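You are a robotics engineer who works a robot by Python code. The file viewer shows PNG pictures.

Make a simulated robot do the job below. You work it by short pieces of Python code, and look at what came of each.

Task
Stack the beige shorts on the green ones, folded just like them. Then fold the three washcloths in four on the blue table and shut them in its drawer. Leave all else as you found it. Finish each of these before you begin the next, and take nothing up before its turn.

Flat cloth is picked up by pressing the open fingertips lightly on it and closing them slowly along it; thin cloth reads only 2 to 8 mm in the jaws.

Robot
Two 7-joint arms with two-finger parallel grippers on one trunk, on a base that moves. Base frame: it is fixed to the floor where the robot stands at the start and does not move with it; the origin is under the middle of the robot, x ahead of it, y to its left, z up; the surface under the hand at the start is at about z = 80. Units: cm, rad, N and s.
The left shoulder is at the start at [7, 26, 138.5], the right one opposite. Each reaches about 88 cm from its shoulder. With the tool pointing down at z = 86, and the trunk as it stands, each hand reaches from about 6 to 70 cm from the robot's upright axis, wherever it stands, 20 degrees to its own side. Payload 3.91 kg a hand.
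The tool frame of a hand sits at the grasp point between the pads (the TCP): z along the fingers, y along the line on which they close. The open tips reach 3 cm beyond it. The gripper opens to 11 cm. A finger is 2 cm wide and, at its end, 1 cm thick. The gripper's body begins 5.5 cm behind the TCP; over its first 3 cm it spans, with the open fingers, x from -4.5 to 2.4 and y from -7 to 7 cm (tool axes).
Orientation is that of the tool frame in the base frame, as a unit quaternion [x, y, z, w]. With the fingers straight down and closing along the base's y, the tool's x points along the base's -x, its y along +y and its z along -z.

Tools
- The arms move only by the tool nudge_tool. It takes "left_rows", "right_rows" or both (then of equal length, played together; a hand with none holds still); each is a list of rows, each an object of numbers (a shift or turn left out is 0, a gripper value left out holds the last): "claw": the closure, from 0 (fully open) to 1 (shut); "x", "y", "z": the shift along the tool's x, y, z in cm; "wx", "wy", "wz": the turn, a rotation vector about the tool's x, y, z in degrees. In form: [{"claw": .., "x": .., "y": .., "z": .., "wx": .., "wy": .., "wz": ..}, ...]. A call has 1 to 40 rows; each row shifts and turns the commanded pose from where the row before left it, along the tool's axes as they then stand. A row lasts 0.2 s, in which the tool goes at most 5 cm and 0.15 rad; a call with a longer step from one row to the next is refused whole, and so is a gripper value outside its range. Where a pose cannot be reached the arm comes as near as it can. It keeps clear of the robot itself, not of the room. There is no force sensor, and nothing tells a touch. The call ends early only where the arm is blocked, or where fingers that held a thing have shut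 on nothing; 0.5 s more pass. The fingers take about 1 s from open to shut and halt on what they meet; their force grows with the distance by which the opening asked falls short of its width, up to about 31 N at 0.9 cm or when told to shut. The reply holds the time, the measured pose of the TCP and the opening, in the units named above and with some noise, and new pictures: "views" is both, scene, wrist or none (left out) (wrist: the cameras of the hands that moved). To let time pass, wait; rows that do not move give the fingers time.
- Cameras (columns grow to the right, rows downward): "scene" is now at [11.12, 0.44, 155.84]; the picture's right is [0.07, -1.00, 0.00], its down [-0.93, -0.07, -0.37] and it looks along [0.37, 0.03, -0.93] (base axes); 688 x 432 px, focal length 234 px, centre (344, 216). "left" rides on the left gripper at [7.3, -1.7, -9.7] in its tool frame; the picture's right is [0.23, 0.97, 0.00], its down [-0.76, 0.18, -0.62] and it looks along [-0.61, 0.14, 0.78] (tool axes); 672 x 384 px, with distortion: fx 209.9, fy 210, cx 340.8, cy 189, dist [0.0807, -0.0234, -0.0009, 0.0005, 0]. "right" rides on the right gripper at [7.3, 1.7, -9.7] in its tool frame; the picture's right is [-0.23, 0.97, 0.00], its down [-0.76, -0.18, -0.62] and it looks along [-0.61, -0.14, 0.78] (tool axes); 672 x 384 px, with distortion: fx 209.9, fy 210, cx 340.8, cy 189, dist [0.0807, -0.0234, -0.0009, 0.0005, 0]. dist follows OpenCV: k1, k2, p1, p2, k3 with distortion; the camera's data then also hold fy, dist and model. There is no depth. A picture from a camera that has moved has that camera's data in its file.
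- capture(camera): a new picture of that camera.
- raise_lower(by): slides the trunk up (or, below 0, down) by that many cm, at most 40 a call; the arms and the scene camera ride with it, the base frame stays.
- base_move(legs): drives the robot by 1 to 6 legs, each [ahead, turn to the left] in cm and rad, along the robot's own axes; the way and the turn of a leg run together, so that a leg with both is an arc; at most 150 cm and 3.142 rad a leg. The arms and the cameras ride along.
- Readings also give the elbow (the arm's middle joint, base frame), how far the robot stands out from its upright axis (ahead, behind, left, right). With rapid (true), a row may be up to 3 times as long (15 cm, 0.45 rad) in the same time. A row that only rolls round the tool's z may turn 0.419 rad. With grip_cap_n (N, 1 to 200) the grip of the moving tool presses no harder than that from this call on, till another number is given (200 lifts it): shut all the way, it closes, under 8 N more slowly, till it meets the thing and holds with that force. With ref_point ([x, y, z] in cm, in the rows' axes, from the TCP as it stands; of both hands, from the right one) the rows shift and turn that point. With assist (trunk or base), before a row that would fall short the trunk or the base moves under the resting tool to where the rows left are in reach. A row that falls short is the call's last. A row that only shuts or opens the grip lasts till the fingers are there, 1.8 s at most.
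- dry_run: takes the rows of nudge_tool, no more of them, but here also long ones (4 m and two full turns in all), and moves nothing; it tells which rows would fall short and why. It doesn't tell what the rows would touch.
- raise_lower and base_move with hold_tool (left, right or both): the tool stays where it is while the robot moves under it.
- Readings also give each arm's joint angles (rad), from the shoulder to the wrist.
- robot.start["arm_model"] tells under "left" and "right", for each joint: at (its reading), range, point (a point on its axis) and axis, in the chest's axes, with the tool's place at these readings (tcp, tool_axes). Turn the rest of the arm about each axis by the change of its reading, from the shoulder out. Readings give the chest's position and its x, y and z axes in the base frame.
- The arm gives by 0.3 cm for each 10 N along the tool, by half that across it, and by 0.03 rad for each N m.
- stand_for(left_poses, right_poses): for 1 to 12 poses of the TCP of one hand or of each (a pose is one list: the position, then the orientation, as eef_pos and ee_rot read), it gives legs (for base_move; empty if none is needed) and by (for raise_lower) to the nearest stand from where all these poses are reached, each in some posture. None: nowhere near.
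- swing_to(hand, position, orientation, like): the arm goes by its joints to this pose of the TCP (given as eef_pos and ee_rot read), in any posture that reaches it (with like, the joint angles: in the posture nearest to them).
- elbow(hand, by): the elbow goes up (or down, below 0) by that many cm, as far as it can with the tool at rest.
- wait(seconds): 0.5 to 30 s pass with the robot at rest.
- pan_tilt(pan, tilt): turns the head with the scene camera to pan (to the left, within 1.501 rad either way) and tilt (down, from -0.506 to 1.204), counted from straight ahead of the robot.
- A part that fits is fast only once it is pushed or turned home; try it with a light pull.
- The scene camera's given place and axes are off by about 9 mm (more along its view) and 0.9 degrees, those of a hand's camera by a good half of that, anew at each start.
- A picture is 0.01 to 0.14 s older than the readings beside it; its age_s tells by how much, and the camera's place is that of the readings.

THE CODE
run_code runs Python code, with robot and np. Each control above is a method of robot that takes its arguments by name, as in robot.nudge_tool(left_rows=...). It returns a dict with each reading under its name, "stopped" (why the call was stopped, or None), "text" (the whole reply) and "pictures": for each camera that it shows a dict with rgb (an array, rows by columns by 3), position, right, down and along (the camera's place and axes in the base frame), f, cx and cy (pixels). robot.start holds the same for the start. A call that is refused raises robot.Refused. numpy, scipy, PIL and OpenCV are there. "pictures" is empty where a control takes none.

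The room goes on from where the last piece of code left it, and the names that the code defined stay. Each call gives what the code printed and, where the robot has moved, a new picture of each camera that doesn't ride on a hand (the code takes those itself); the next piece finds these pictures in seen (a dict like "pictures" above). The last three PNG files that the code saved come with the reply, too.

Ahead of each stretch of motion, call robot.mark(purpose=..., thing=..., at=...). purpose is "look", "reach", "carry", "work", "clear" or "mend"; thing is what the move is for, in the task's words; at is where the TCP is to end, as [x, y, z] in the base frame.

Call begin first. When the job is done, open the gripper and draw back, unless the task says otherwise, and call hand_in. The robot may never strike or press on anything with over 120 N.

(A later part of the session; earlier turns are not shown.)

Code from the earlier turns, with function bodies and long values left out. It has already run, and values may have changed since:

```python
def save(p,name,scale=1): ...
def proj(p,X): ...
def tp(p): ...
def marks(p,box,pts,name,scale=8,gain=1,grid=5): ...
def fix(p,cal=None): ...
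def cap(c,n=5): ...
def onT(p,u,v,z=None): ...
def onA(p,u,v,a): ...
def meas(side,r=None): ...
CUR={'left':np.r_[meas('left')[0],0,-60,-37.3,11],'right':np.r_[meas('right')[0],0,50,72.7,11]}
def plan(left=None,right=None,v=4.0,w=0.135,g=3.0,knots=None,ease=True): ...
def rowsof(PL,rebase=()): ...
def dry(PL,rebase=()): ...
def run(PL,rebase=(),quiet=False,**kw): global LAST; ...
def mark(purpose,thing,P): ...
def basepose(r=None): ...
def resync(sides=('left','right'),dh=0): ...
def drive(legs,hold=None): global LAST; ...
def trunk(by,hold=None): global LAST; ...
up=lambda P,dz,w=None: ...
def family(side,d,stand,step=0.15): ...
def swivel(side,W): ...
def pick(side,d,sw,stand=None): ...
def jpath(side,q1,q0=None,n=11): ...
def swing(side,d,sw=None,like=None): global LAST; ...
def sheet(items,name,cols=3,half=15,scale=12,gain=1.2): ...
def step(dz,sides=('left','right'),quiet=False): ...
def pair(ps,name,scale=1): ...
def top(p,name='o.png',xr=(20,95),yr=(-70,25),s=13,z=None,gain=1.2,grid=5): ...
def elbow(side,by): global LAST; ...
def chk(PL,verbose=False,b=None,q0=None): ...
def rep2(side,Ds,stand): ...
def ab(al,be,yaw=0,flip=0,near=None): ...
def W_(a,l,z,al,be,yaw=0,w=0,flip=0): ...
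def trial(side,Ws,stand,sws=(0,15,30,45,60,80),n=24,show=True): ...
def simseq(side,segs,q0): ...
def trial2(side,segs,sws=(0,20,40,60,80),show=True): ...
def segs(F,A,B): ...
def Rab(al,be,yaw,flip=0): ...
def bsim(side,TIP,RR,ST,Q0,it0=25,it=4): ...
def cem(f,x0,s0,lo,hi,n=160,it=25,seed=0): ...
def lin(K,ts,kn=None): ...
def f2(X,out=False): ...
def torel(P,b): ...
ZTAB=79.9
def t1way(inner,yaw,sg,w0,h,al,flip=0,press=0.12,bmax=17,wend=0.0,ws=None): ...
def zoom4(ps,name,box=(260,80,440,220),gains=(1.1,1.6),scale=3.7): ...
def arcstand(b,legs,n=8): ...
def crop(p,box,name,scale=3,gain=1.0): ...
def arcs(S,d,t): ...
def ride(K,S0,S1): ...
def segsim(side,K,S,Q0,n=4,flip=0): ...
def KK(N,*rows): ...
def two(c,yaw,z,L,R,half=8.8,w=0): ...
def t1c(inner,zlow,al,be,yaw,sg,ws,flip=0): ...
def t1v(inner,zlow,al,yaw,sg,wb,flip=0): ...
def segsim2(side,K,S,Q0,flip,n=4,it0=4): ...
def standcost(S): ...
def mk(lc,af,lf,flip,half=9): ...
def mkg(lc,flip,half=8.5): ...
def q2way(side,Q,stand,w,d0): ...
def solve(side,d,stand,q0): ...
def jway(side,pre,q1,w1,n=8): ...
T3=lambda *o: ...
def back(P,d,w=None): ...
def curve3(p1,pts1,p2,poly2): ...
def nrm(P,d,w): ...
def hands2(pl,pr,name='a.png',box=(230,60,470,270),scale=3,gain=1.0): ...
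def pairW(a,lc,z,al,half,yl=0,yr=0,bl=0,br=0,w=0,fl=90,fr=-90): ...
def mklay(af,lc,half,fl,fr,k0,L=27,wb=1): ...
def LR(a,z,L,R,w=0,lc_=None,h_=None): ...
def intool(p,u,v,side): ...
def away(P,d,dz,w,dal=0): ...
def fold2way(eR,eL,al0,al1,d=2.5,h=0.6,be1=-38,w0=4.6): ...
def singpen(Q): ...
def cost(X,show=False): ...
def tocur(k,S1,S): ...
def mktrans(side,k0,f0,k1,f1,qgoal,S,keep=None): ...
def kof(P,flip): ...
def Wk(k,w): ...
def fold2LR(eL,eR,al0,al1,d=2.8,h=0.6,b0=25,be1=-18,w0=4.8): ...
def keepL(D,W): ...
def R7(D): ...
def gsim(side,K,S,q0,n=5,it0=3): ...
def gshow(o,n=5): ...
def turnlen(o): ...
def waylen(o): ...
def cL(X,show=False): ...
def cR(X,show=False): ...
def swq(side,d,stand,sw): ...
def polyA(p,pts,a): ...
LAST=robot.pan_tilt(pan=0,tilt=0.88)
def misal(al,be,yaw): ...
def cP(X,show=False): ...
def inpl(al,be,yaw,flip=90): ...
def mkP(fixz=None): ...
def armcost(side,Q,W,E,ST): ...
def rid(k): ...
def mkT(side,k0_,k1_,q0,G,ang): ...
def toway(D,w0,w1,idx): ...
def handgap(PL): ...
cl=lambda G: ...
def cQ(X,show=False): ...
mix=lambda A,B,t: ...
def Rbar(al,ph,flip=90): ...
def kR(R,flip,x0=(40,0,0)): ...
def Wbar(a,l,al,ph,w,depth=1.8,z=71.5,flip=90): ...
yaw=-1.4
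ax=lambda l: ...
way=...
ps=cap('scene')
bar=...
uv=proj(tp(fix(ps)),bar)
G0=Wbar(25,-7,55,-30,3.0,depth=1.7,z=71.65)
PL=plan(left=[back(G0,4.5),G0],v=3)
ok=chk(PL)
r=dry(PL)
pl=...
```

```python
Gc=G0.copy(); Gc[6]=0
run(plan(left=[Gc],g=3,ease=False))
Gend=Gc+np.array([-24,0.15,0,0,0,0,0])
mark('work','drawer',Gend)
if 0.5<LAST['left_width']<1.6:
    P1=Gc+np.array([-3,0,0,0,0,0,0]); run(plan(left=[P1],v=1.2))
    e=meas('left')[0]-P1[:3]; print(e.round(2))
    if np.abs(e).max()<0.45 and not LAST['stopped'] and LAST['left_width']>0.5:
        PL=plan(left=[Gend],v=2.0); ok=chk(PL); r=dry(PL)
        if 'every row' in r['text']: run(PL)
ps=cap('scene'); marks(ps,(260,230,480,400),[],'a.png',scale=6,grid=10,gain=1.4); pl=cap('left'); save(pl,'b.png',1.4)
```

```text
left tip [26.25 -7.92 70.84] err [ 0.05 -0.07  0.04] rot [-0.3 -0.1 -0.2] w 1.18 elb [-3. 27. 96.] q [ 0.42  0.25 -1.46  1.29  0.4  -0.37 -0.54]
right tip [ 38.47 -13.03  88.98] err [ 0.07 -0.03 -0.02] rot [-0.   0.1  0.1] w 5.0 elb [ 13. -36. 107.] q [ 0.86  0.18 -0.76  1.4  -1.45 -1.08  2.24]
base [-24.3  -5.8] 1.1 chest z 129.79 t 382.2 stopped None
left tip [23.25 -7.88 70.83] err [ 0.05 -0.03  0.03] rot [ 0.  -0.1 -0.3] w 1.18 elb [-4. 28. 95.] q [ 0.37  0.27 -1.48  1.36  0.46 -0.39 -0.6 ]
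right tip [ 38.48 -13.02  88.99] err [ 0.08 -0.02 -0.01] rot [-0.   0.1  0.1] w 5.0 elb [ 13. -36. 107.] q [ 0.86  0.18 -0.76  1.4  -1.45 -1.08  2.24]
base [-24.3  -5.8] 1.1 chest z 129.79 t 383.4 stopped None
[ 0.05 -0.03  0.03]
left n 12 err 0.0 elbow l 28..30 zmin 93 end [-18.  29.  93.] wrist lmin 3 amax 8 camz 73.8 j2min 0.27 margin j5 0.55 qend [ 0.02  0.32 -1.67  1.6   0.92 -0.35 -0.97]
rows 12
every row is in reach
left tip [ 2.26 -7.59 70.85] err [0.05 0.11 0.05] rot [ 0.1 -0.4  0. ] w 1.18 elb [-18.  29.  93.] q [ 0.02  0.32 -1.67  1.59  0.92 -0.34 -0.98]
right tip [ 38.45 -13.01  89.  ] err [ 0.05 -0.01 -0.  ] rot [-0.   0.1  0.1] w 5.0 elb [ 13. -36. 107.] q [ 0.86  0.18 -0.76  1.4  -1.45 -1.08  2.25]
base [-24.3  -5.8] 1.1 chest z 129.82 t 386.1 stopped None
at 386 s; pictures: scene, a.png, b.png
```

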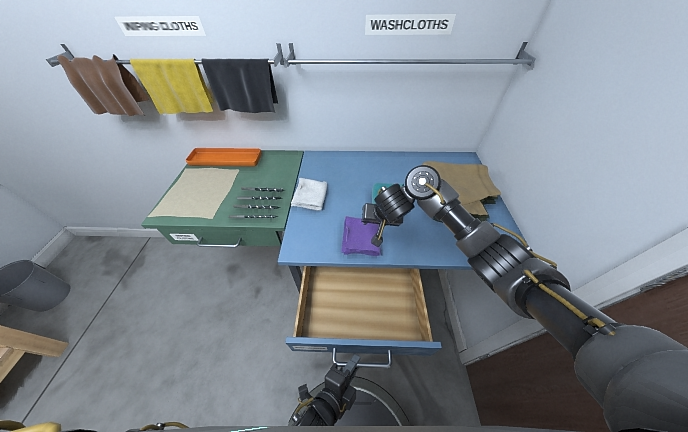

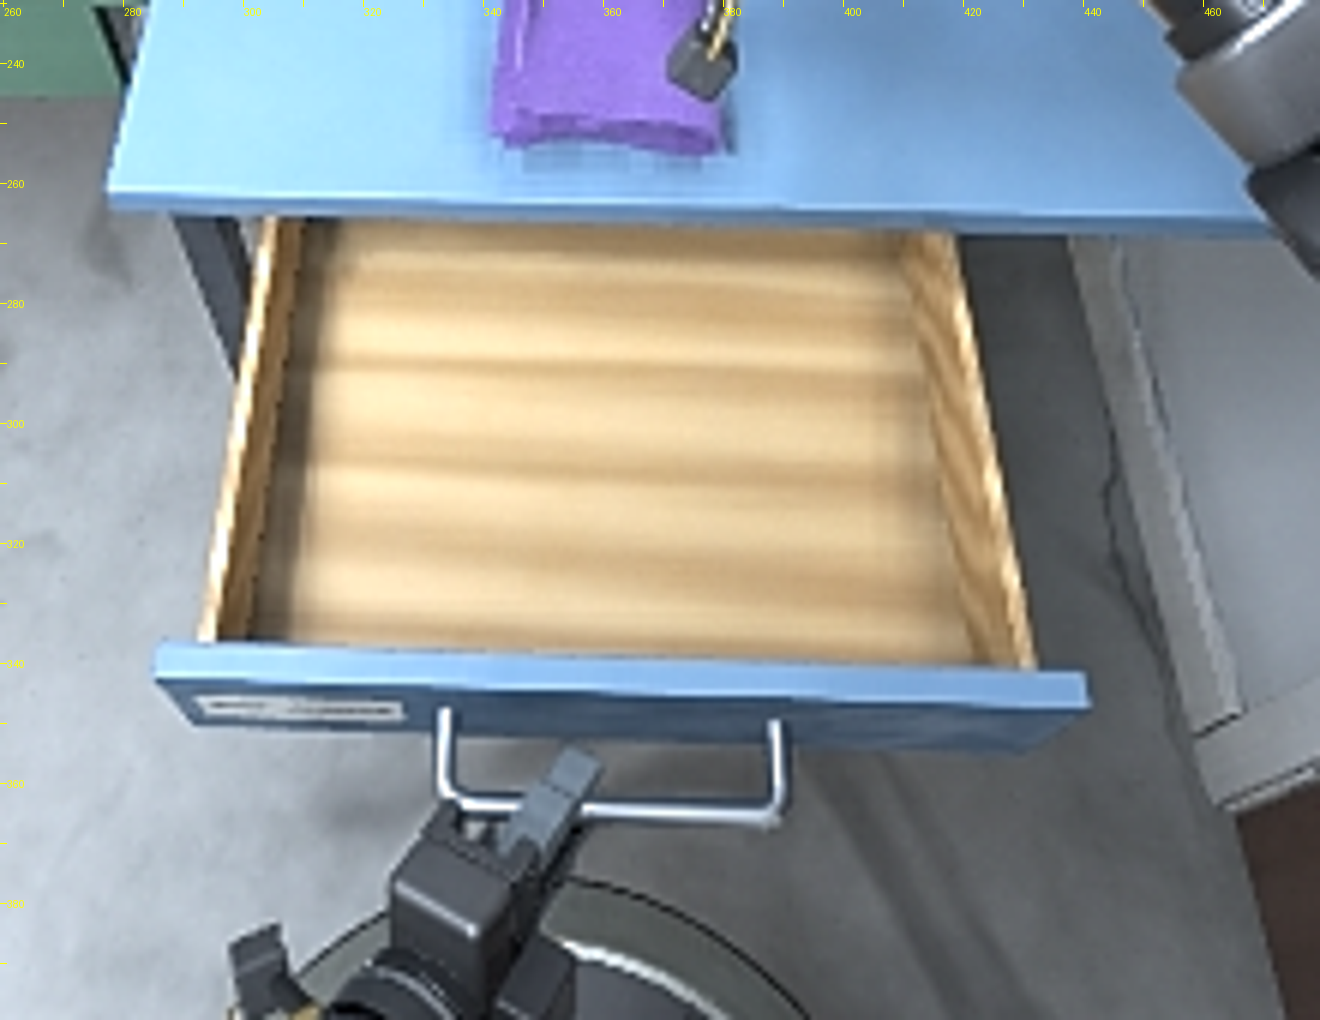

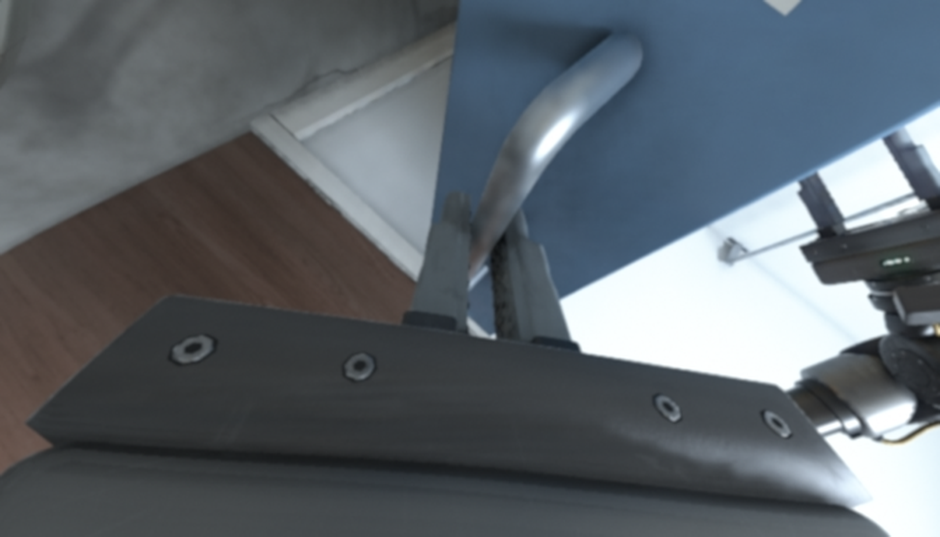

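```python
print('front top near',onA(ps,285.5,342.3,4.7).round(1),onA(ps,440.7,347.5,4.7).round(1),'bottom',onA(ps,292,350,4.7).round(1),onA(ps,430,354.6,4.7).round(1))
print('roots',onA(ps,333.5,348,4.7).round(1),onA(ps,388.7,350,4.7).round(1))
print('left cam top edge',[onA(pl,u,v,4.7).round(1) for u,v in ((402,213),(540,141),(660,79))])
for z in (77.5,): print('front top far',onT(ps,285.5,336.7,z).round(1),onT(ps,440.3,342,z).round(1))
for z in (75,76,77): print(z,'side tops',[onT(ps,u,v,z).round(1)[:2].tolist() for u,v in ((295.5,336.5),(305.5,265.5),(429.5,341),(416.5,268.5))])
for z in (66,67,68,69): print(z,'floor',[onT(ps,u,v,z).round(1)[:2].tolist() for u,v in ((300.5,336.5),(310.3,265.5),(422,340.5),(409,268))])
marks(ps,(280,258,330,348),[],'a.png',scale=11,grid=5,gain=1.1); marks(ps,(398,260,448,352),[],'b.png',scale=11,grid=5,gain=1.1)
```

```text
front top near [ 4.7 12.2 78.1] [  4.7 -30.9  75.3] bottom [ 4.7 12.3 68. ] [  4.7 -30.7  65. ]
roots [ 4.7 -0.7 72. ] [  4.7 -17.   70.7]
left cam top edge [array([  4.7, -12.6,  77.1]), array([ 4.7, -1.6, 77. ]), array([ 4.7,  1.3, 77. ])]
front top far [ 6.2 12.6 77.5] [  5.6 -30.4  77.5]
75 side tops [[6.9, 10.3], [29.9, 10.3], [6.4, -28.2], [29.2, -28.7]]
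76 side tops [[6.7, 10.1], [29.3, 10.1], [6.1, -27.9], [28.7, -28.3]]
77 side tops [[6.4, 9.9], [28.8, 9.9], [5.9, -27.6], [28.1, -28.0]]
66 floor [[9.0, 10.5], [34.7, 10.2], [8.5, -28.7], [34.1, -28.6]]
67 floor [[8.7, 10.4], [34.2, 10.1], [8.2, -28.4], [33.6, -28.3]]
68 floor [[8.5, 10.2], [33.6, 9.9], [8.0, -28.1], [33.1, -28.1]]
69 floor [[8.3, 10.0], [33.1, 9.7], [7.8, -27.8], [32.5, -27.8]]
at 386 s; pictures: a.png, b.png
```

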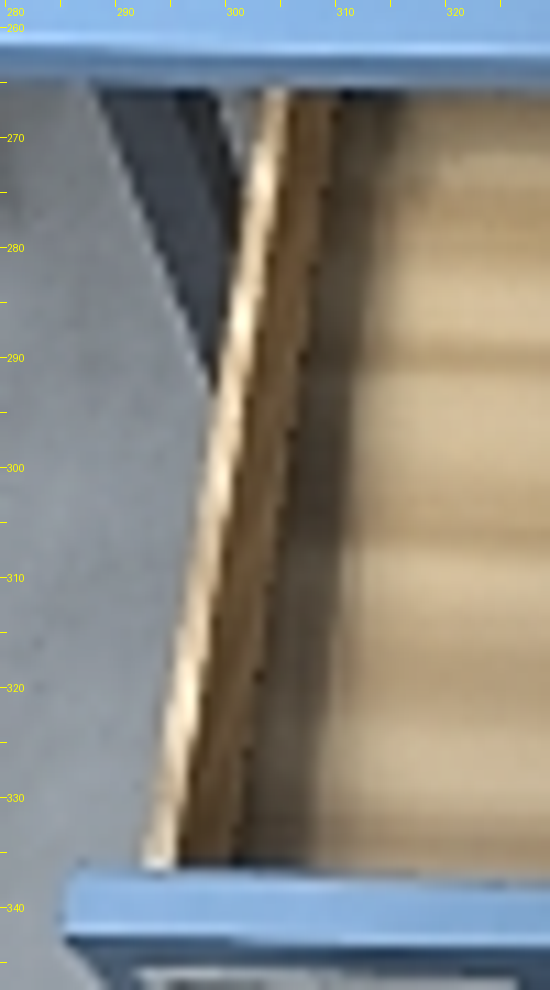

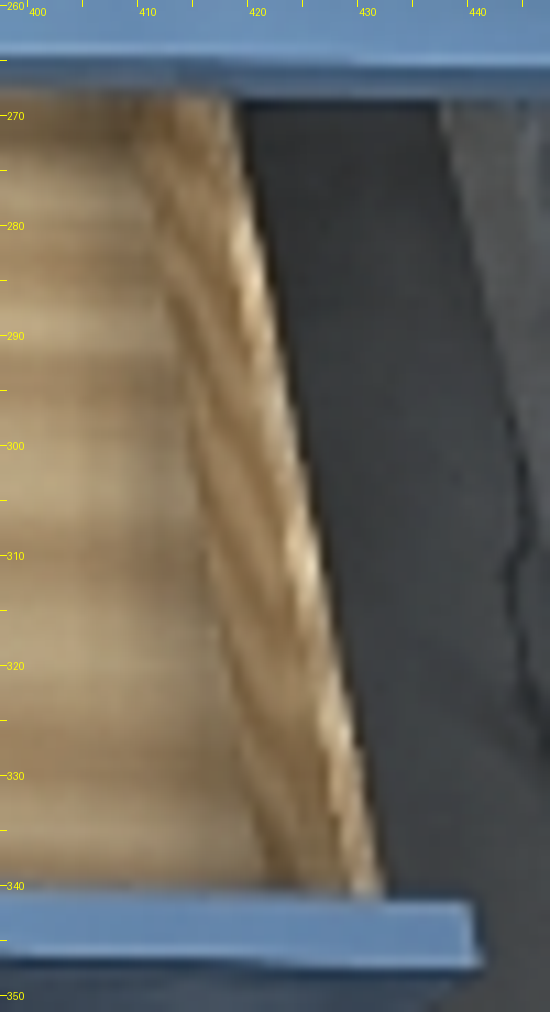

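```python
S=basepose()
for al in (14,):
    family('right',W_(39,-15,81.2,al,12,0,0,0),S); family('right',W_(39,-6,91,al+4,28,0,0,0),S); family('right',W_(17,-3,79,al,28,0,0,0),S); family('right',W_(17,-11,69.4,al,28,0,0,0),S)
```

```text
right [ 39. -15.  81.  18.  40.  41.]
  sw -30 [ 0.58 -0.34  0.02  1.15  0.97 -1.41 -0.8 ] elb [  5. -18. 102.]
  sw -15 [ 0.49 -0.24 -0.06  1.28  0.31 -1.51 -0.13] elb [  3. -22.  99.]
  sw  -0 [ 0.54 -0.13  0.02  1.21 -0.74 -1.47  0.82] elb [  5. -26.  99.]
  sw  15 [ 0.62 -0.03 -0.09  1.12 -1.08 -1.35  1.25] elb [  8. -29. 101.]
  sw  29 [ 0.69  0.05 -0.27  1.07 -1.21 -1.2   1.49] elb [ 10. -32. 103.]
  sw  45 [ 0.77  0.14 -0.53  1.05 -1.24 -1.    1.72] elb [ 12. -34. 105.]
  sw  61 [ 0.87  0.21 -0.8   1.06 -1.22 -0.8   1.9 ] elb [ 13. -37. 107.]
  sw  75 [ 0.97  0.26 -1.07  1.09 -1.16 -0.62  2.06] elb [ 15. -38. 110.]
  sw  90 [ 1.09  0.29 -1.37  1.12 -1.06 -0.43  2.22] elb [ 17. -39. 113.]
  sw 108 [ 1.25  0.28 -1.74  1.18 -0.89 -0.24  2.44] elb [ 19. -38. 118.]
  sw 117 [ 1.34  0.26 -1.93  1.2  -0.79 -0.15  2.55] elb [ 19. -38. 120.]
right [39. -6. 91. 33. 55. 60.]
  sw -15 [ 0.64 -0.33  0.32  1.28 -1.31 -1.52  1.28] elb [  7. -20. 103.]
  sw  -7 [ 0.67 -0.27  0.24  1.24 -1.43 -1.45  1.46] elb [  8. -21. 103.]
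  sw  32 [ 0.77  0.03 -0.36  1.25 -1.41 -0.97  1.94] elb [ 12. -31. 105.]
  sw  45 [ 0.84  0.13 -0.59  1.27 -1.32 -0.8   2.07] elb [ 13. -34. 107.]
  sw  60 [ 0.94  0.22 -0.86  1.31 -1.21 -0.63  2.21] elb [ 15. -37. 110.]
  sw  75 [ 1.07  0.28 -1.14  1.35 -1.08 -0.46  2.35] elb [ 17. -39. 113.]
  sw  92 [ 1.24  0.32 -1.49  1.39 -0.89 -0.31  2.53] elb [ 18. -40. 118.]
  sw 108 [ 1.42  0.3  -1.83  1.42 -0.68 -0.18  2.71] elb [ 20. -39. 123.]
right [17. -3. 79. 31. 62. 66.]
  sw -28 [-0.07 -0.36  0.    1.8  -0.95 -1.42  0.97] elb [-17. -18.  94.]
  sw -15 [ 0.03 -0.24 -0.08  1.76 -1.3  -1.34  1.46] elb [-13. -22.  93.]
  sw  -0 [ 0.1  -0.09 -0.26  1.76 -1.32 -1.24  1.72] elb [-10. -27.  93.]
  sw  14 [ 0.19  0.04 -0.47  1.76 -1.27 -1.14  1.9 ] elb [ -7. -32.  93.]
  sw  30 [ 0.31  0.18 -0.7   1.78 -1.17 -1.03  2.08] elb [ -3. -36.  95.]
  sw  45 [ 0.45  0.28 -0.96  1.79 -1.05 -0.94  2.24] elb [  1. -39.  97.]
  sw  60 [ 0.63  0.34 -1.23  1.81 -0.92 -0.86  2.39] elb [  6. -41. 101.]
  sw  73 [ 0.79  0.36 -1.48  1.82 -0.79 -0.79  2.52] elb [ 10. -42. 104.]
  sw  89 [ 1.01  0.34 -1.8   1.83 -0.61 -0.73  2.69] elb [ 14. -41. 110.]
  sw 106 [ 1.21  0.25 -2.11  1.84 -0.42 -0.67  2.86] elb [ 18. -38. 115.]
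right [ 17. -11.  69.  31.  62.  66.]
  sw -30 [-0.09 -0.33  0.27  1.6  -0.78 -1.22  0.52] elb [-17. -20.  94.]
  sw -14 [-0.07 -0.15  0.07  1.59 -0.89 -1.12  0.86] elb [-16. -26.  92.]
  sw  -0 [-0.04 -0.01 -0.11  1.59 -0.91 -1.03  1.09] elb [-15. -31.  92.]
  sw  15 [ 0.02  0.14 -0.33  1.59 -0.87 -0.92  1.32] elb [-13. -36.  92.]
  sw  30 [ 0.11  0.28 -0.57  1.6  -0.8  -0.83  1.51] elb [-10. -40.  94.]
  sw  45 [ 0.24  0.4  -0.84  1.61 -0.71 -0.74  1.7 ] elb [ -6. -44.  96.]
  sw  60 [ 0.41  0.48 -1.14  1.62 -0.59 -0.66  1.89] elb [ -1. -46.  98.]
  sw  74 [ 0.59  0.52 -1.45  1.63 -0.46 -0.6   2.06] elb [  3. -47. 101.]
  sw  91 [ 0.81  0.5  -1.82  1.64 -0.3  -0.55  2.27] elb [  8. -46. 105.]
  sw 119 [ 1.11  0.33 -2.38  1.65 -0.01 -0.52  2.6 ] elb [ 15. -41. 112.]
at 386 s; pictures: none, as the robot has not moved
```

```python
S3=arcs(S[None],np.array([10.]),np.array([0.]))[0]; S3[3]=121; print(S3)
for d in (W_(58,-15,81.2,22,-12,-3,0,180),W_(58,-17,81,22,-28,-3,0,180),W_(18,-24,79,20,-25,0,0,180),W_(18,-16.5,69.5,20,-28,0,0,180),W_(59.3,6.5,81.2,22,12,3,0,180),W_(59.3,9,81.2,22,28,3,0,180),W_(18,-1.5,69.8,20,28,0,0,180)):
    family('left',d,S3)
```

```text
[-14.30513456  -5.42378664   1.18958778 121.        ]
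left [ 58. -15.  81.  25. -30. 150.]
 none 0.5364595725497977
left [ 58. -17.  81.  35. -52. 125.]
  sw  30 [ 1.04 -0.36 -0.21  0.38 -0.46 -0.85 -2.26] elb [ 24.   7. 106.]
  sw  46 [ 1.07 -0.35 -0.27  0.32 -0.5  -0.79 -2.19] elb [ 25.   8. 107.]
  sw  60 [ 1.1  -0.35 -0.31  0.28 -0.53 -0.75 -2.14] elb [ 25.   8. 108.]
  sw  74 [ 1.11 -0.35 -0.34  0.24 -0.54 -0.72 -2.12] elb [ 25.   7. 108.]
  sw  88 [ 1.13 -0.35 -0.35  0.21 -0.55 -0.69 -2.11] elb [ 25.   7. 109.]
  sw 105 [ 1.15 -0.36 -0.36  0.17 -0.55 -0.67 -2.1 ] elb [ 26.   7. 109.]
  sw 116 [ 1.16 -0.36 -0.36  0.15 -0.55 -0.65 -2.1 ] elb [ 26.   7. 110.]
left [ 18. -24.  79.  32. -49. 126.]
  sw   7 [ 0.22 -0.33 -0.86  1.74 -1.43 -1.62 -0.78] elb [ 2.  7. 87.]
  sw  15 [ 0.29 -0.14 -1.29  1.85  0.13 -1.57 -1.86] elb [ 4. 13. 86.]
  sw  79 [ 1.   -0.3  -1.66  1.74 -1.43 -1.02  0.36] elb [ 22.   7. 102.]
  sw  90 [ 1.12 -0.33 -1.78  1.76 -1.32 -0.94  0.44] elb [ 24.   6. 105.]
  sw  99 [ 1.23 -0.36 -1.89  1.77 -1.22 -0.87  0.51] elb [ 24.   5. 108.]
left [ 18. -16.  70.  34. -52. 123.]
  sw -30 [-0.27 -0.24 -0.79  1.83  0.51 -1.16 -2.96] elb [-15.   9.  85.]
  sw -15 [-0.15 -0.1  -0.92  1.83  0.39 -1.2  -2.63] elb [-11.  14.  84.]
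  sw  -0 [-0.01  0.02 -1.05  1.84  0.19 -1.23 -2.23] elb [-7. 19. 83.]
  sw  15 [ 0.16  0.1  -1.18  1.84 -0.05 -1.23 -1.79] elb [-1. 22. 84.]
  sw  30 [ 0.33  0.15 -1.33  1.84 -0.28 -1.22 -1.37] elb [ 5. 24. 85.]
  sw  45 [ 0.52  0.15 -1.5   1.83 -0.44 -1.19 -0.99] elb [11. 24. 88.]
  sw  60 [ 0.71  0.12 -1.7   1.83 -0.54 -1.14 -0.66] elb [16. 23. 92.]
  sw  76 [ 0.88  0.05 -1.89  1.82 -0.57 -1.09 -0.37] elb [21. 20. 96.]
  sw  90 [ 1.04 -0.04 -2.08  1.82 -0.57 -1.04 -0.12] elb [ 24.  17. 101.]
  sw 105 [ 1.18 -0.16 -2.26  1.83 -0.53 -0.99  0.11] elb [ 26.  13. 105.]
  sw 119 [ 1.29 -0.29 -2.42  1.83 -0.47 -0.95  0.31] elb [ 26.   9. 109.]
left [ 59.   6.  81.  25.  30. 210.]
  sw -29 [ 0.98 -0.36 -0.25  0.55  0.94 -1.15  2.63] elb [ 23.   7. 104.]
  sw -15 [ 0.95 -0.31 -0.38  0.63  0.84 -1.26  2.77] elb [ 23.   9. 102.]
  sw  -2 [ 0.92 -0.25 -0.48  0.72  0.68 -1.36  2.96] elb [ 23.  11. 101.]
  sw  15 [ 0.89 -0.15 -0.56  0.84  0.26 -1.46 -2.9 ] elb [ 23.  14. 100.]
  sw  30 [ 0.94 -0.09 -0.56  0.83 -0.31 -1.45 -2.36] elb [ 24.  16. 101.]
  sw  46 [ 1.03 -0.07 -0.63  0.72 -0.69 -1.36 -1.98] elb [ 26.  17. 104.]
  sw  59 [ 1.09 -0.07 -0.72  0.63 -0.84 -1.26 -1.8 ] elb [ 27.  17. 106.]
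  sw  76 [ 1.16 -0.08 -0.85  0.54 -0.95 -1.13 -1.64] elb [ 28.  16. 108.]
  sw  89 [ 1.21 -0.09 -0.96  0.48 -1.   -1.03 -1.54] elb [ 28.  15. 109.]
  sw 106 [ 1.26 -0.11 -1.09  0.42 -1.04 -0.9  -1.45] elb [ 28.  14. 111.]
  sw 125 [ 1.3  -0.14 -1.24  0.35 -1.07 -0.75 -1.36] elb [ 28.  13. 112.]
left [ 59.   9.  81.  35.  52. 235.]
  sw -28 [ 1.04 -0.34 -0.62  0.33  0.78 -1.23  2.93] elb [ 24.   7. 106.]
  sw -19 [ 1.03 -0.32 -0.65  0.37  0.75 -1.26  2.96] elb [ 24.   8. 105.]
  sw  30 [ 0.98 -0.15 -0.83  0.66  0.23 -1.49 -2.79] elb [ 24.  13. 102.]
  sw  44 [ 1.02 -0.12 -0.83  0.66 -0.22 -1.49 -2.38] elb [ 25.  15. 103.]
  sw  60 [ 1.09 -0.13 -0.86  0.56 -0.54 -1.42 -2.08] elb [ 26.  14. 106.]
  sw  75 [ 1.14 -0.15 -0.91  0.47 -0.67 -1.35 -1.94] elb [ 27.  14. 107.]
  sw  90 [ 1.18 -0.17 -0.96  0.39 -0.74 -1.28 -1.85] elb [ 27.  13. 109.]
  sw 105 [ 1.21 -0.19 -1.    0.33 -0.78 -1.22 -1.81] elb [ 27.  12. 110.]
  sw 118 [ 1.23 -0.2  -1.04  0.28 -0.79 -1.18 -1.79] elb [ 27.  11. 110.]
left [ 18.  -2.  70.  34.  52. 237.]
 none 3.4515680854880526
at 386 s; pictures: none, as the robot has not moved
```

```python
print(LAST['text'][:1500])
b=basepose()
for tipx,zz in ((22,74),(18,74),(15,74),(12,74),(9,74),(6,74),(3,74)):
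    P=W_(b[0]+tipx,b[1]+0.5,zz,25,-35,0,3,90)
    PL=plan(left=[up(back(CUR['left'],3),8),P]); rw=rowsof(PL); t=robot.dry_run(**rw)['text']; print(tipx,t[:260])
```

```text
clock: 386.1
left_eef_pos: [2.46, -5.58, 72.33]
left_ee_rot: [0.574, 0.645, 0.247, 0.439]
left_width: 1.18
left_joint angles: [0.021, 0.319, -1.669, 1.592, 0.923, -0.339, -0.976]
left_elbow: [-27.61, 20.4, 92.9]
right_eef_pos: [39.41, 2.0, 91.67]
right_ee_rot: [-0.165, 0.958, 0.108, 0.207]
right_width: 5.0
right_joint angles: [0.859, 0.185, -0.756, 1.4, -1.447, -1.084, 2.246]
right_elbow: [26.0, -27.9, 107.0]
left joints allow a turn about the tool's z of: [2.269, -4.538]
trunk travel left (down, up): [-80.8, 13.2]
robot x, y, heading: [-20.18, -14.7, 0.415]
stands out: [64.0, 28.0, 42.0, 39.0]
chest position: [-20.25, -14.57, 129.82]
chest axes: [[0.9144, 0.4048, -0.0001], [-0.4048, 0.9144, -0.0002], [0.0, 0.0002, 1.0]]
head pan, tilt: [0.0, 0.878]
22 every row is in reach
18 every row is in reach
15 every row is in reach
12 every row is in reach
9 every row is in reach
6 left hand would fall short: row 9 (row 9: the arm would meet the robot's body; short by 1.5 cm and 0.052 rad; no clear posture reaches the last pose from here; it does with the base -10.0 cm ahead and 0.0 to the left; it does with the tool turned by [-0.087, 0
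3 left hand would fall short: row 8, 9 (row 8: the arm would meet the robot's body; short by 3.8 cm and 0.122 rad; no clear posture reaches the last pose from here; it does with the base -10.0 cm ahead and 0.0 to the left; it does with the tool turned by [-0.087
at 386 s; pictures: scene
```

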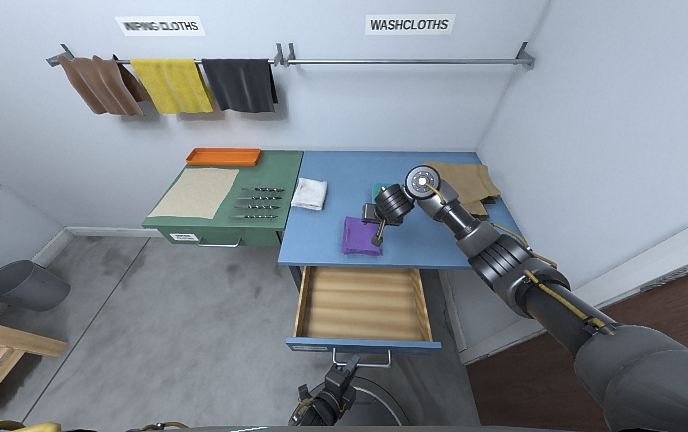

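```python
ZF=67.8
def pp(N,sp,yw,sg,flip,lf,alp,alq,b3,b5,b6,y5,ac=18.0,zf=ZF):
    """sp: middle of the folded side; sg=+1 if the cloth lies to the left of it; lf: where its open edges land"""
    a,l=sp
    return KK(N,[a-0.5,l+sg*1.0,88,alp,sg*12,yw,flip],[a,l+sg*1.0,81.1,alp,sg*12,yw,flip],[a,l+sg*3.2,81.3,alp,sg*28,yw,flip],[a-3,l+sg*9,91.5,alp+4,sg*b3,yw,flip],
      [ac+3,lf-sg*2.5,90,alq+3,sg*b5,y5,flip],[ac,lf-sg*2.5,zf+10,alq,sg*b5,y5,flip],[ac,lf-sg*10,zf+1.6,alq,sg*b6,y5,flip],[ac-1,lf-sg*13,zf+12,alq+3,sg*b6*.7,y5,flip])
def ppcost(side,sp,yw,sg,flip,lf,S_,x,almax,show=False):
    N=len(S_); alp,alq,b3,b5,b6,y5,q3=x
    K=pp(N,sp,yw,sg,flip,lf,alp,alq,b3,b5,b6,y5)
    Q0=np.tile([0.9,0.25,0,1.2,-0.8,-0.9,2.0 if flip==0 else -1.1],(N,1)); Q0[:,2]=q3
    o=gsim(side,K,S_,Q0,6,it0=25); Q=o['Q']
    c=o['c']-np.maximum(0,0.05-Q[:,2:,1].min(1))**2*22+singpen(Q)+np.maximum(0,alq-almax)**2*0.05+1.5e-3*(alp-alq)**2+5e-4*((b3-28)**2+(b5-25)**2+(b6-25)**2)+1e-3*y5**2
    if show: gshow(o,6)
    return c
def cX(X,show=False):
    N=len(X); x=X.T; Sw=arcs(np.tile(S,(N,1)),x[0],x[1]); Sw[:,3]=x[2]; St=Sw.copy(); St[:,2]+=x[3]
    c=ppcost('right',(59.3,5.5),5,1,0,8.2,Sw,x[4:11],14,show)+ppcost('left',(58,-14.2),-3,-1,180,-26.3,St,x[11:18],22,show)+np.maximum(0,Sw[:,0]+7)**2*0.1+2e-4*(x[1]**2+x[3]**2)
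    if show: print(Sw[0].round(1),St[0].round(1))
    return c
x0=np.r_[16,10,120,-20,[18,13,25,22,22,0,-1.1],[24,20,25,22,22,0,-1.1]]
c,xX=cem(cX,x0,np.r_[2,8,4,10,[5,3,6,6,6,5,.4]*2],np.r_[8,-25,108,-60,[5,0,0,0,8,-20,-2.4]*2],np.r_[19,35,135,20,[45,25,45,40,35,20,0.3]*2],n=260,it=30)
print(c,xX.round(1)); cX(xX[None],True)
```

```text
0.665638756484185 [ 13.2  14.9 135.  -32.9  22.1  13.8  35.5  34.8  28.7   7.7  -2.   20.   15.6  28.7  30.8  26.4  -3.4  -1. ]
   [59.  6. 88. 22. 12.  5.  0.] [ 1.15  0.18 -1.44  0.93 -0.9  -0.49  2.3 ] elb [ 37. -21. 120.] wr [ 51.   2. 108.] cam [46.  5. 98.] 0.0
   [59.  6. 81. 22. 12.  5.  0.] [ 1.08  0.07 -1.5   0.63 -0.72 -0.36  2.13] elb [ 35. -17. 117.] wr [ 51.   2. 101.] cam [47.  5. 91.] 0.0
   [59.  9. 81. 22. 28.  5.  0.] [ 1.01  0.16 -1.43  0.71 -0.55 -0.18  2.12] elb [ 34. -21. 115.] wr [52. -2. 99.] cam [47.  5. 91.] 0.0
   [56. 14. 92. 26. 35.  5.  0.] [ 1.03  0.25 -1.33  1.17 -0.58 -0.45  2.31] elb [ 36. -24. 116.] wr [ 48.   2. 108.] cam [ 43.  10. 100.] 0.0
   [21.  6. 90. 17. 35.  8.  0.] [ 0.66  0.47 -1.48  2.22 -0.69 -1.13  2.63] elb [ 27. -35. 107.] wr [ 16.  -7. 107.] cam [ 10.  -1. 100.] 0.0
   [18.  6. 78. 14. 35.  8.  0.] [ 0.42  0.47 -1.58  1.88 -0.03 -0.87  1.95] elb [ 20. -37. 103.] wr [14. -7. 95.] cam [ 7. -1. 88.] 0.0
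   [18. -2. 69. 14. 29.  8.  0.] [ 0.35  0.54 -1.65  1.7   0.08 -0.72  1.85] elb [ 18. -40. 103.] wr [ 14. -13.  88.] cam [ 7. -7. 80.] 0.0
   [17. -5. 80. 17. 20.  8.  0.] [ 0.39  0.63 -1.66  2.13  0.11 -1.22  1.78] elb [ 20. -42. 105.] wr [ 12. -13. 100.] cam [ 5. -8. 90.] 0.0
   [ 58. -15.  88.  20. -12.  -3. 180.] [ 0.97  0.13 -0.94  0.91 -0.98 -0.82 -1.14] elb [ 35.  12. 115.] wr [ 50. -11. 108.] cam [ 61. -10. 103.] 0.0
   [ 58. -15.  81.  20. -12.  -3. 180.] [ 0.94  0.06 -1.04  0.65 -0.73 -0.66 -1.33] elb [ 33.  10. 114.] wr [ 51. -11. 101.] cam [ 61. -10.  96.] 0.0
   [ 58. -17.  81.  20. -28.  -3. 180.] [ 0.87  0.12 -0.96  0.72 -0.64 -0.43 -1.36] elb [ 32.  13. 112.] wr [ 51.  -7. 100.] cam [62. -9. 94.] 0.0
   [ 55. -23.  92.  24. -29.  -3. 180.] [ 0.88  0.12 -0.9   1.12 -0.77 -0.77 -1.11] elb [ 33.  13. 112.] wr [ 47. -13. 109.] cam [ 57. -14. 105.] 0.0
   [ 21. -24.  90.  19. -31.  -3. 180.] [ 0.4   0.07 -1.08  1.93 -1.01 -1.39 -0.62] elb [ 18.  14. 101.] wr [ 15. -13. 108.] cam [ 25. -15. 103.] 0.0
   [ 18. -24.  78.  16. -31.  -3. 180.] [ 0.7   0.11 -1.86  1.66 -0.18 -1.05 -0.64] elb [ 26.  14. 106.] wr [ 13. -13.  96.] cam [ 23. -15.  90.] 0.0
   [ 18. -16.  69.  16. -26.  -3. 180.] [ 0.67  0.18 -2.07  1.53  0.03 -0.92 -0.71] elb [ 25.  17. 105.] wr [13. -7. 88.] cam [23. -8. 82.] 0.0
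   [ 17. -13.  80.  19. -18.  -3. 180.] [ 0.49  0.29 -1.56  1.93 -0.54 -1.4  -0.69] elb [ 22.  22. 102.] wr [ 10.  -6. 100.] cam [21. -7. 94.] 0.0
[-11.3  -3.7  16.1 135. ] [-11.3  -3.7 -16.8 135. ]
at 386 s; pictures: none, as the robot has not moved
```

```python
qR=np.array(LAST['right_joint angles']); kRn=np.r_[kof(CUR['right'],0),0]
def cPu(X,show=False):
    N=len(X); alp,alq,b3,b5,b6,y5=X.T
    K=pp(N,(39,-15.7),-1,1,0,-0.9,alp,alq,b3,b5,b6,y5); K[:,0]=kRn
    o=gsim('right',K,S,qR,6); Q=o['Q']
    if show: gshow(o,6)
    return o['c']+singpen(Q)+np.maximum(0,alq-14)**2*0.05+1.5e-3*(alp-alq)**2+5e-4*((b3-28)**2+(b5-25)**2+(b6-25)**2)+2e-3*y5**2+np.maximum(0,np.abs(Q[:,3:,4]).max(1)-1.3)**2*20
c,xPu=cem(cPu,[20,13,28,28,25,0],[4,3,6,6,6,4],[5,0,0,0,8,-20],[40,25,45,40,35,20],n=200,it=20); print(c,xPu.round(1)); cPu(xPu[None],True)
qL=np.array(LAST['left_joint angles']); Go=Gc.copy(); Go[6]=3.0
kb=np.r_[kof(back(Go,3.0),90),90]; kg=np.r_[kof(Go,90),90]
St=np.array([-11.3,-3.7,-16.8,129.8]); Sw=np.array([-11.3,-3.7,16,129.8])
def cW(X,show=False):
    N=len(X); x=X.T
    K=KK(N,kg,kb,[kb[0]+x[0],kb[1]+x[1],84,x[2],x[3],x[4],x[5]],list(x[6:13]))
    o=gsim('left',K,S,qL,7)
    kr=ride(K[:,3,:6],np.tile(S,(N,1)),np.tile(St,(N,1)))
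    K2=KK(N,list(kr.T)+[x[12]],[(kr[:,0]+57.5)/2+x[13],(kr[:,1]-15)/2+x[14],(kr[:,2]+88)/2+x[15],x[16],x[17],x[18],x[19]],[57.5,-15,88,21,-12,-3,180])
    o2=gsim('left',K2,St,o['Q'][:,-1],8)
    P=pp(N,(58,-14.2),-3,-1,180,-26.3,21,17,28,30,26,-3); o3=gsim('left',P,St,o2['Q'][:,-1],5)
    c=o['c']+o2['c']+o3['c']-np.maximum(0,0.05-o3['Q'][:,2:,1].min(1))**2*22+singpen(o['Q'])+singpen(o2['Q'])+singpen(o3['Q'])+(turnlen(o)+turnlen(o2))*3e-3+(waylen(o)+waylen(o2))*6e-3
    c+=np.maximum(0,88-o2['D'][...,2].min(1))**2
    if show: gshow(o,7); gshow(o2,4); gshow(o3,5); return o,o2
    return c
c,xW=cem(cW,[0,4,50,-25,-20,95, 16,20,97,35,-15,-10,130, 0,0,0,28,-12,-5,160],[1,2,6,8,10,10, 5,4,3,8,10,12,15, 3,3,2,6,8,8,10],[-4,0,20,-60,-70,60, 5,17,93,0,-60,-70,80, -10,-10,-3,0,-50,-50,100],[0.5,12,70,20,30,150, 40,40,110,80,40,50,200, 10,10,10,70,30,40,220],n=260,it=30)
print(c,xW.round(1)); oW,oW2=cW(xW[None],True)
```

```text
1.6509101000148485 [35.4 14.8 30.9 36.3 27.7  0.3]
   [ 38. -13.  89.  26.   8.  -1.   0.] [ 0.86  0.19 -0.76  1.4  -1.45 -1.09  2.25] elb [ 13. -36. 107.] wr [ 29. -16. 109.] cam [ 25. -12.  98.] 0.01
   [ 39. -15.  81.  35.  12.  -1.   0.] [ 0.72  0.37 -1.06  1.47 -0.58 -0.96  1.78] elb [  9. -42. 104.] wr [ 26. -18.  99.] cam [ 24. -14.  88.] 0.0
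   [ 39. -12.  81.  35.  28.  -1.   0.] [ 0.65  0.4  -1.01  1.47 -0.46 -0.7   1.79] elb [  7. -43. 102.] wr [ 26. -21.  97.] cam [ 24. -14.  88.] 0.0
   [36. -7. 92. 39. 31. -1.  0.] [ 0.68  0.34 -0.94  1.76 -0.63 -1.    2.  ] elb [  8. -41. 103.] wr [ 22. -15. 106.] cam [21. -8. 97.] 0.0
   [21. -3. 90. 18. 36.  0.  0.] [ 0.61  0.31 -0.84  1.99 -1.3  -0.83  2.58] elb [  6. -40. 101.] wr [ 14. -16. 107.] cam [ 9. -8. 99.] 0.0
   [18. -3. 78. 15. 36.  0.  0.] [ 0.35  0.33 -0.88  1.75 -0.82 -0.77  1.96] elb [ -2. -41.  96.] wr [ 12. -16.  95.] cam [ 7. -9. 88.] 0.0
   [ 18. -11.  69.  15.  28.   0.   0.] [ 0.3   0.42 -0.92  1.59 -0.66 -0.71  1.74] elb [ -4. -44.  96.] wr [ 12. -21.  88.] cam [  7. -15.  80.] 0.0
   [ 17. -14.  80.  18.  19.   0.   0.] [ 0.43  0.44 -0.86  1.97 -1.3  -1.    2.39] elb [ -0. -45.  99.] wr [ 10. -21. 100.] cam [  5. -16.  90.] 0.0
10.374243128464988 [ -2.3   5.1  47.5 -21.5 -16.  103.7  24.5  19.1  93.3  48.1 -41.8 -13.3 127.7   1.8  -8.5  -2.4  52.3 -14.8   2.9 158.8]
   [ 26.  -8.  71.  59. -17. -25.  90.] [ 0.42  0.25 -1.48  1.29  0.41 -0.38 -0.53] elb [-2. 27. 96.] wr [11.  3. 82.] cam [19.  6. 74.] 0.03
   [ 24.  -6.  72.  59. -17. -25.  90.] [ 0.4   0.32 -1.5   1.43  0.45 -0.43 -0.57] elb [-3. 30. 96.] wr [ 8.  5. 83.] cam [17.  8. 75.] 0.0
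   [ 22.  -1.  84.  47. -22. -16. 104.] [ 0.52  0.55 -1.43  2.    0.2  -0.94 -0.53] elb [ -1.  38. 101.] wr [ 8.  8. 98.] cam [15. 12. 90.] 0.0
   [ 25.  19.  93.  48. -42. -13. 128.] [ 0.67  1.17 -1.33  2.09 -0.06 -0.24 -0.3 ] elb [ -7.  54. 117.] wr [ 11.  32. 104.] cam [20. 34. 97.] 0.0
   [ 43.   5.  93.  48. -42. -31. 128.] [ 0.67  1.18 -1.33  2.09 -0.06 -0.24 -0.3 ] elb [ 23.  48. 117.] wr [ 34.  22. 104.] cam [43. 20. 97.] 0.0
   [ 47.  -4.  91.  50. -28. -14. 143.] [ 0.7   0.77 -1.36  2.03  0.09 -0.97 -0.76] elb [ 28.  37. 108.] wr [ 33.   6. 103.] cam [44.  9. 99.] 0.0
   [ 52. -14.  88.  52. -15.   3. 159.] [ 0.88  0.31 -1.56  1.61  0.33 -1.41 -1.12] elb [ 33.  19. 106.] wr [ 34. -11. 101.] cam [ 45.  -6. 101.] 0.0
   [ 55. -14.  88.  37. -13.  -0. 169.] [ 0.6   0.15 -0.72  1.51 -0.3  -1.34 -1.57] elb [ 26.  16. 100.] wr [ 42. -10. 105.] cam [ 53.  -8. 103.] 0.0
   [ 58. -15.  88.  21. -12.  -3. 180.] [ 0.7  -0.06 -0.22  1.17 -0.72 -1.41 -1.89] elb [ 28.   8. 103.] wr [ 50. -10. 108.] cam [ 61. -10. 103.] 0.0
   [ 58. -15.  88.  21. -12.  -3. 180.] [ 0.71 -0.07 -0.23  1.17 -0.72 -1.41 -1.89] elb [ 28.   8. 103.] wr [ 50. -11. 108.] cam [ 61. -10. 103.] 0.0
   [ 58. -15.  81.  21. -12.  -3. 180.] [ 0.71 -0.01 -0.42  0.98 -0.55 -1.16 -1.92] elb [ 28.  10. 103.] wr [ 50. -11. 101.] cam [ 61. -10.  96.] 0.0
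   [ 58. -17.  81.  21. -28.  -3. 180.] [ 0.65 -0.02 -0.24  0.99 -0.64 -0.95 -1.92] elb [ 27.  11. 102.] wr [51. -7. 99.] cam [61. -9. 94.] 0.0
   [ 55. -23.  92.  25. -28.  -3. 180.] [ 0.65 -0.13 -0.26  1.28 -0.67 -1.24 -1.78] elb [ 25.   7. 102.] wr [ 46. -13. 109.] cam [ 57. -14. 105.] 0.0
   [ 21. -24.  90.  20. -30.  -3. 180.] [ 0.14 -0.09 -0.81  2.07 -0.75 -1.62 -1.25] elb [ 8. 12. 93.] wr [ 14. -13. 108.] cam [ 25. -15. 103.] 0.0
   [ 18. -24.  78.  17. -30.  -3. 180.] [ 0.61  0.14 -1.62  1.81 -0.37 -1.23 -0.7 ] elb [24. 15. 99.] wr [ 12. -13.  96.] cam [ 22. -15.  90.] 0.0
   [ 18. -16.  69.  17. -26.  -3. 180.] [ 0.68  0.23 -1.96  1.72 -0.03 -1.09 -0.75] elb [ 26.  18. 100.] wr [12. -7. 88.] cam [22. -8. 83.] 0.0
   [ 17. -13.  80.  20. -18.  -3. 180.] [ 0.26  0.26 -1.25  2.08 -0.56 -1.59 -0.99] elb [15. 23. 94.] wr [10. -6. 99.] cam [20. -7. 94.] 0.0
at 386 s; pictures: none, as the robot has not moved
```

```python
qR0=qR.copy()
for sw in (65,80,92):
    qR,el,s_=swq('right',CUR['right'],S,sw)
    c,x=cem(cPu,[20,13,28,28,25,0],[4,3,6,6,6,4],[5,0,0,0,8,-20],[40,25,45,40,35,20],n=200,it=15); print(sw,el.round(0),c,x.round(1)); cPu(x[None],True)
qR=qR0
```

```text
65 [ 15. -37. 109.] 0.9087904192076351 [30.5 14.6 29.7 34.1 25.8  0.3]
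   [ 38. -13.  89.  26.   8.  -1.   0.] [ 0.95  0.24 -0.95  1.42 -1.38 -0.97  2.35] elb [ 15. -37. 109.] wr [ 29. -16. 109.] cam [ 25. -12.  98.] 0.0
   [ 39. -15.  81.  30.  12.  -1.   0.] [ 0.81  0.36 -1.1   1.4  -0.78 -0.88  1.96] elb [ 11. -42. 106.] wr [ 28. -18. 100.] cam [ 25. -14.  89.] 0.0
   [ 39. -12.  81.  30.  28.  -1.   0.] [ 0.73  0.41 -1.05  1.42 -0.61 -0.64  1.92] elb [  9. -44. 104.] wr [ 28. -21.  98.] cam [ 25. -14.  89.] 0.0
   [36. -7. 92. 34. 30. -1.  0.] [ 0.78  0.35 -0.98  1.72 -0.86 -0.92  2.22] elb [ 10. -41. 105.] wr [ 23. -15. 107.] cam [21. -8. 98.] 0.0
   [21. -3. 90. 18. 34.  0.  0.] [ 0.7   0.33 -0.97  1.99 -1.28 -0.82  2.68] elb [  8. -41. 103.] wr [ 14. -15. 107.] cam [  9.  -8. 100.] 0.0
   [18. -3. 78. 15. 34.  0.  0.] [ 0.44  0.36 -1.02  1.76 -0.8  -0.77  2.08] elb [  1. -42.  98.] wr [ 13. -15.  95.] cam [ 7. -8. 88.] 0.0
   [ 18. -11.  69.  15.  26.   0.   0.] [ 0.39  0.44 -1.07  1.6  -0.64 -0.72  1.85] elb [ -2. -45.  98.] wr [ 13. -20.  89.] cam [  7. -14.  80.] 0.0
   [ 17. -14.  80.  18.  18.   0.   0.] [ 0.52  0.47 -1.    1.97 -1.27 -0.99  2.49] elb [  2. -46. 100.] wr [ 10. -20. 100.] cam [  5. -16.  90.] 0.0
80 [ 17. -39. 114.] 0.043648654973679715 [15.2 14.  27.8 31.8 25.2  1.5]
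   [ 38. -13.  89.  26.   8.  -1.   0.] [ 1.09  0.29 -1.23  1.45 -1.27 -0.81  2.49] elb [ 17. -39. 114.] wr [ 29. -16. 109.] cam [ 25. -12.  98.] 0.0
   [ 39. -15.  81.  15.  12.  -1.   0.] [ 1.03  0.28 -1.24  1.13 -1.08 -0.54  2.17] elb [ 16. -38. 112.] wr [ 33. -19. 102.] cam [ 27. -15.  92.] 0.0
   [ 39. -12.  81.  15.  28.  -1.   0.] [ 0.94  0.36 -1.15  1.17 -0.92 -0.34  2.08] elb [ 14. -41. 109.] wr [ 33. -22. 100.] cam [ 27. -16.  92.] 0.0
   [36. -7. 92. 19. 28. -1.  0.] [ 1.02  0.33 -1.1   1.52 -1.14 -0.57  2.46] elb [ 15. -40. 112.] wr [ 29. -16. 110.] cam [ 24. -10. 101.] 0.0
   [21. -3. 90. 17. 32.  2.  0.] [ 0.85  0.36 -1.15  1.98 -1.22 -0.76  2.76] elb [ 12. -41. 107.] wr [ 15. -15. 108.] cam [  9.  -8. 100.] 0.0
   [18. -3. 78. 14. 32.  2.  0.] [ 0.6   0.39 -1.22  1.76 -0.78 -0.74  2.22] elb [  5. -43. 101.] wr [ 13. -15.  96.] cam [ 7. -8. 88.] 0.0
   [ 18. -11.  69.  14.  25.   2.   0.] [ 0.53  0.47 -1.28  1.6  -0.6  -0.66  1.99] elb [  2. -46. 100.] wr [ 13. -20.  89.] cam [  7. -14.  80.] 0.0
   [ 17. -14.  80.  17.  18.   2.   0.] [ 0.67  0.51 -1.22  1.98 -1.16 -0.92  2.56] elb [  6. -47. 104.] wr [ 11. -20. 100.] cam [  5. -16.  90.] 0.0
92 [ 18. -39. 117.] 0.04629301718874737 [11.6 11.7 27.8 33.9 25.1  1.7]
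   [ 38. -13.  89.  26.   8.  -1.   0.] [ 1.21  0.31 -1.45  1.47 -1.17 -0.69  2.6 ] elb [ 18. -39. 117.] wr [ 29. -16. 109.] cam [ 25. -12.  98.] 0.0
   [ 39. -15.  81.  12.  12.  -1.   0.] [ 1.14  0.26 -1.46  1.07 -1.06 -0.34  2.27] elb [ 17. -38. 115.] wr [ 35. -19. 102.] cam [ 28. -15.  93.] 0.0
   [ 39. -12.  81.  12.  28.  -1.   0.] [ 1.06  0.35 -1.36  1.12 -0.88 -0.17  2.18] elb [ 16. -41. 112.] wr [ 34. -23. 100.] cam [ 28. -16.  92.] 0.0
   [36. -7. 92. 16. 28. -1.  0.] [ 1.14  0.34 -1.29  1.49 -1.06 -0.4   2.54] elb [ 17. -41. 115.] wr [ 30. -16. 110.] cam [ 24. -10. 102.] 0.0
   [21. -3. 90. 15. 34.  2.  0.] [ 0.96  0.42 -1.32  1.97 -1.03 -0.64  2.75] elb [ 13. -43. 110.] wr [ 16. -15. 108.] cam [ 10.  -9. 100.] 0.0
   [18. -3. 78. 12. 34.  2.  0.] [ 0.72  0.42 -1.4   1.74 -0.69 -0.61  2.31] elb [  8. -44. 103.] wr [ 14. -16.  96.] cam [ 7. -9. 88.] 0.0
   [ 18. -11.  69.  12.  25.   2.   0.] [ 0.67  0.48 -1.47  1.58 -0.58 -0.58  2.13] elb [  5. -46. 102.] wr [ 14. -20.  89.] cam [  7. -15.  81.] 0.0
   [ 17. -14.  80.  15.  18.   2.   0.] [ 0.83  0.53 -1.43  1.97 -1.07 -0.82  2.64] elb [  9. -47. 107.] wr [ 12. -20. 100.] cam [  6. -16.  91.] 0.0
at 386 s; pictures: none, as the robot has not moved
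```

```python
def t1s(inner,yaw,sg,w0,h,al,flip=0,press=0.03,bmax=28,z0=None):
    """pinch at a folded side: the inner pad stays on the cloth at height h, the outer one slides in along the table"""
    out=[]; z0=ZTAB if z0 is None else z0
    for w in list(np.arange(w0,1.3,-0.5))+[0.0]:
        we=max(w,h); be=sg*min(np.degrees(np.arcsin(min(1,(h+press)/(we+0.7)))),bmax); R=Rab(np.array(al),np.array(be),np.array(yaw))
        c=np.array([inner[0],inner[1],z0+h+np.sin(np.radians(abs(al)))*np.cos(np.radians(be))])-sg*we/2*R[:,1]
        out.append(np.r_[c,ab(al,be,yaw,flip),w])
    return out
T=t1s((39.0,-11.95),-1,1,5.5,1.2,15); print(np.array(T).round(2))
mark('reach','purple washcloth',T[0])
elbow('right',7)
Go=Gc.copy(); Go[:3]=CUR['left'][:3]; Go[6]=3.0
B1=back(Go,3.0)
WLw=[Go,B1,W_(B1[0]-0.5,B1[1]+4,83,50,-24,-18,3.5,92),W_(15,19,95,45,-25,-10,4.5,105)]
run(plan(left=[Go],g=3,ease=False),quiet=True)
PL=plan(left=WLw[1:],right=[up(T[0],6),up(T[0],4),up(T[0],2.2)]); ok=chk(PL); r=dry(PL); print(handgap(PL)); print(PL['left'].round(1))
```

```text
[[ 38.95 -14.64  80.81  18.79  35.52  38.03   5.5 ]
 [ 38.96 -14.39  80.81  19.41  37.85  40.49   5.  ]
 [ 38.96 -14.14  80.82  20.2   40.44  43.25   4.5 ]
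 [ 38.97 -13.88  80.83  21.21  43.32  46.33   4.  ]
 [ 38.97 -13.62  80.83  22.55  46.54  49.8    3.5 ]
 [ 38.98 -13.36  80.85  24.36  50.13  53.71   3.  ]
 [ 38.98 -13.1   80.86  26.91  54.12  58.13   2.5 ]
 [ 38.98 -12.84  80.87  30.7   58.54  63.17   2.  ]
 [ 38.99 -12.61  80.98  31.48  59.28  64.04   1.5 ]
 [ 38.99 -12.48  81.05  31.48  59.28  64.04   0.  ]]
left tip [ 2.24 -7.6  70.85] err [0.03 0.1  0.04] rot [ 0.  -0.3  0. ] w 1.18 elb [-18.  29.  93.] q [ 0.02  0.32 -1.67  1.6   0.92 -0.34 -0.98]
right tip [ 38.47 -13.    89.  ] err [ 0.07  0.   -0.  ] rot [-0.1 -0.   0.1] w 5.0 elb [ 17. -39. 114.] q [ 1.1   0.3  -1.25  1.45 -1.26 -0.79  2.5 ]
base [-24.3  -5.8] 1.1 chest z 129.77 t 387.3 stopped None
left n 13 err 2.1 elbow l 29..56 zmin 93 end [-11.  56. 118.] wrist lmin 3 amax 1 camz 73.8 j2min 0.32 margin j4 0.06 qend [ 0.54  1.26 -1.34  2.45 -0.02 -0.72 -0.15]
right n 13 err 0.0 elbow l -40..-39 zmin 113 end [ 16. -39. 113.] wrist lmin -23 amax 34 camz 94.2 j2min 0.28 margin j5 0.21 qend [ 1.06  0.28 -1.25  1.17 -1.14 -0.54  2.24]
rows 13
left hand would fall short: row 10 (row 10: joint 4 at its end (1 is at the shoulder); short by 3.8 cm and 0.017 rad; another posture of the arm reaches the last pose; with assist the robot looks for a place from which the rows are in reach)
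31.338363058529044
[[  2.2  -7.7  70.8  60.2 -35.2  70.7   3. ]
 [  1.6  -7.6  70.9  60.2 -35.2  70.7   3. ]
 [  0.2  -6.5  71.9  60.2 -35.2  70.7   3. ]
 [ -0.2  -5.1  75.4  58.5 -35.8  67.5   3.1]
 [ -0.4  -3.9  79.1  56.1 -36.5  63.8   3.3]
 [ -0.4  -2.4  82.6  54.2 -36.8  61.9   3.5]
 [  0.5   0.1  85.4  53.1 -36.6  62.3   3.7]
 [  2.4   2.9  87.4  52.3 -36.2  63.3   3.8]
 [  4.6   5.8  89.   51.8 -35.7  64.5   3.9]
 [  6.9   8.7  90.4  51.3 -35.1  65.8   4.1]
 [  9.2  11.6  91.8  50.9 -34.5  67.3   4.2]
 [ 11.5  14.6  93.1  50.6 -33.9  68.9   4.3]
 [ 13.8  17.5  94.4  50.3 -33.2  70.7   4.4]
 [ 15.   19.   95.   50.1 -32.9  71.6   4.5]]
at 388 s; pictures: scene
```

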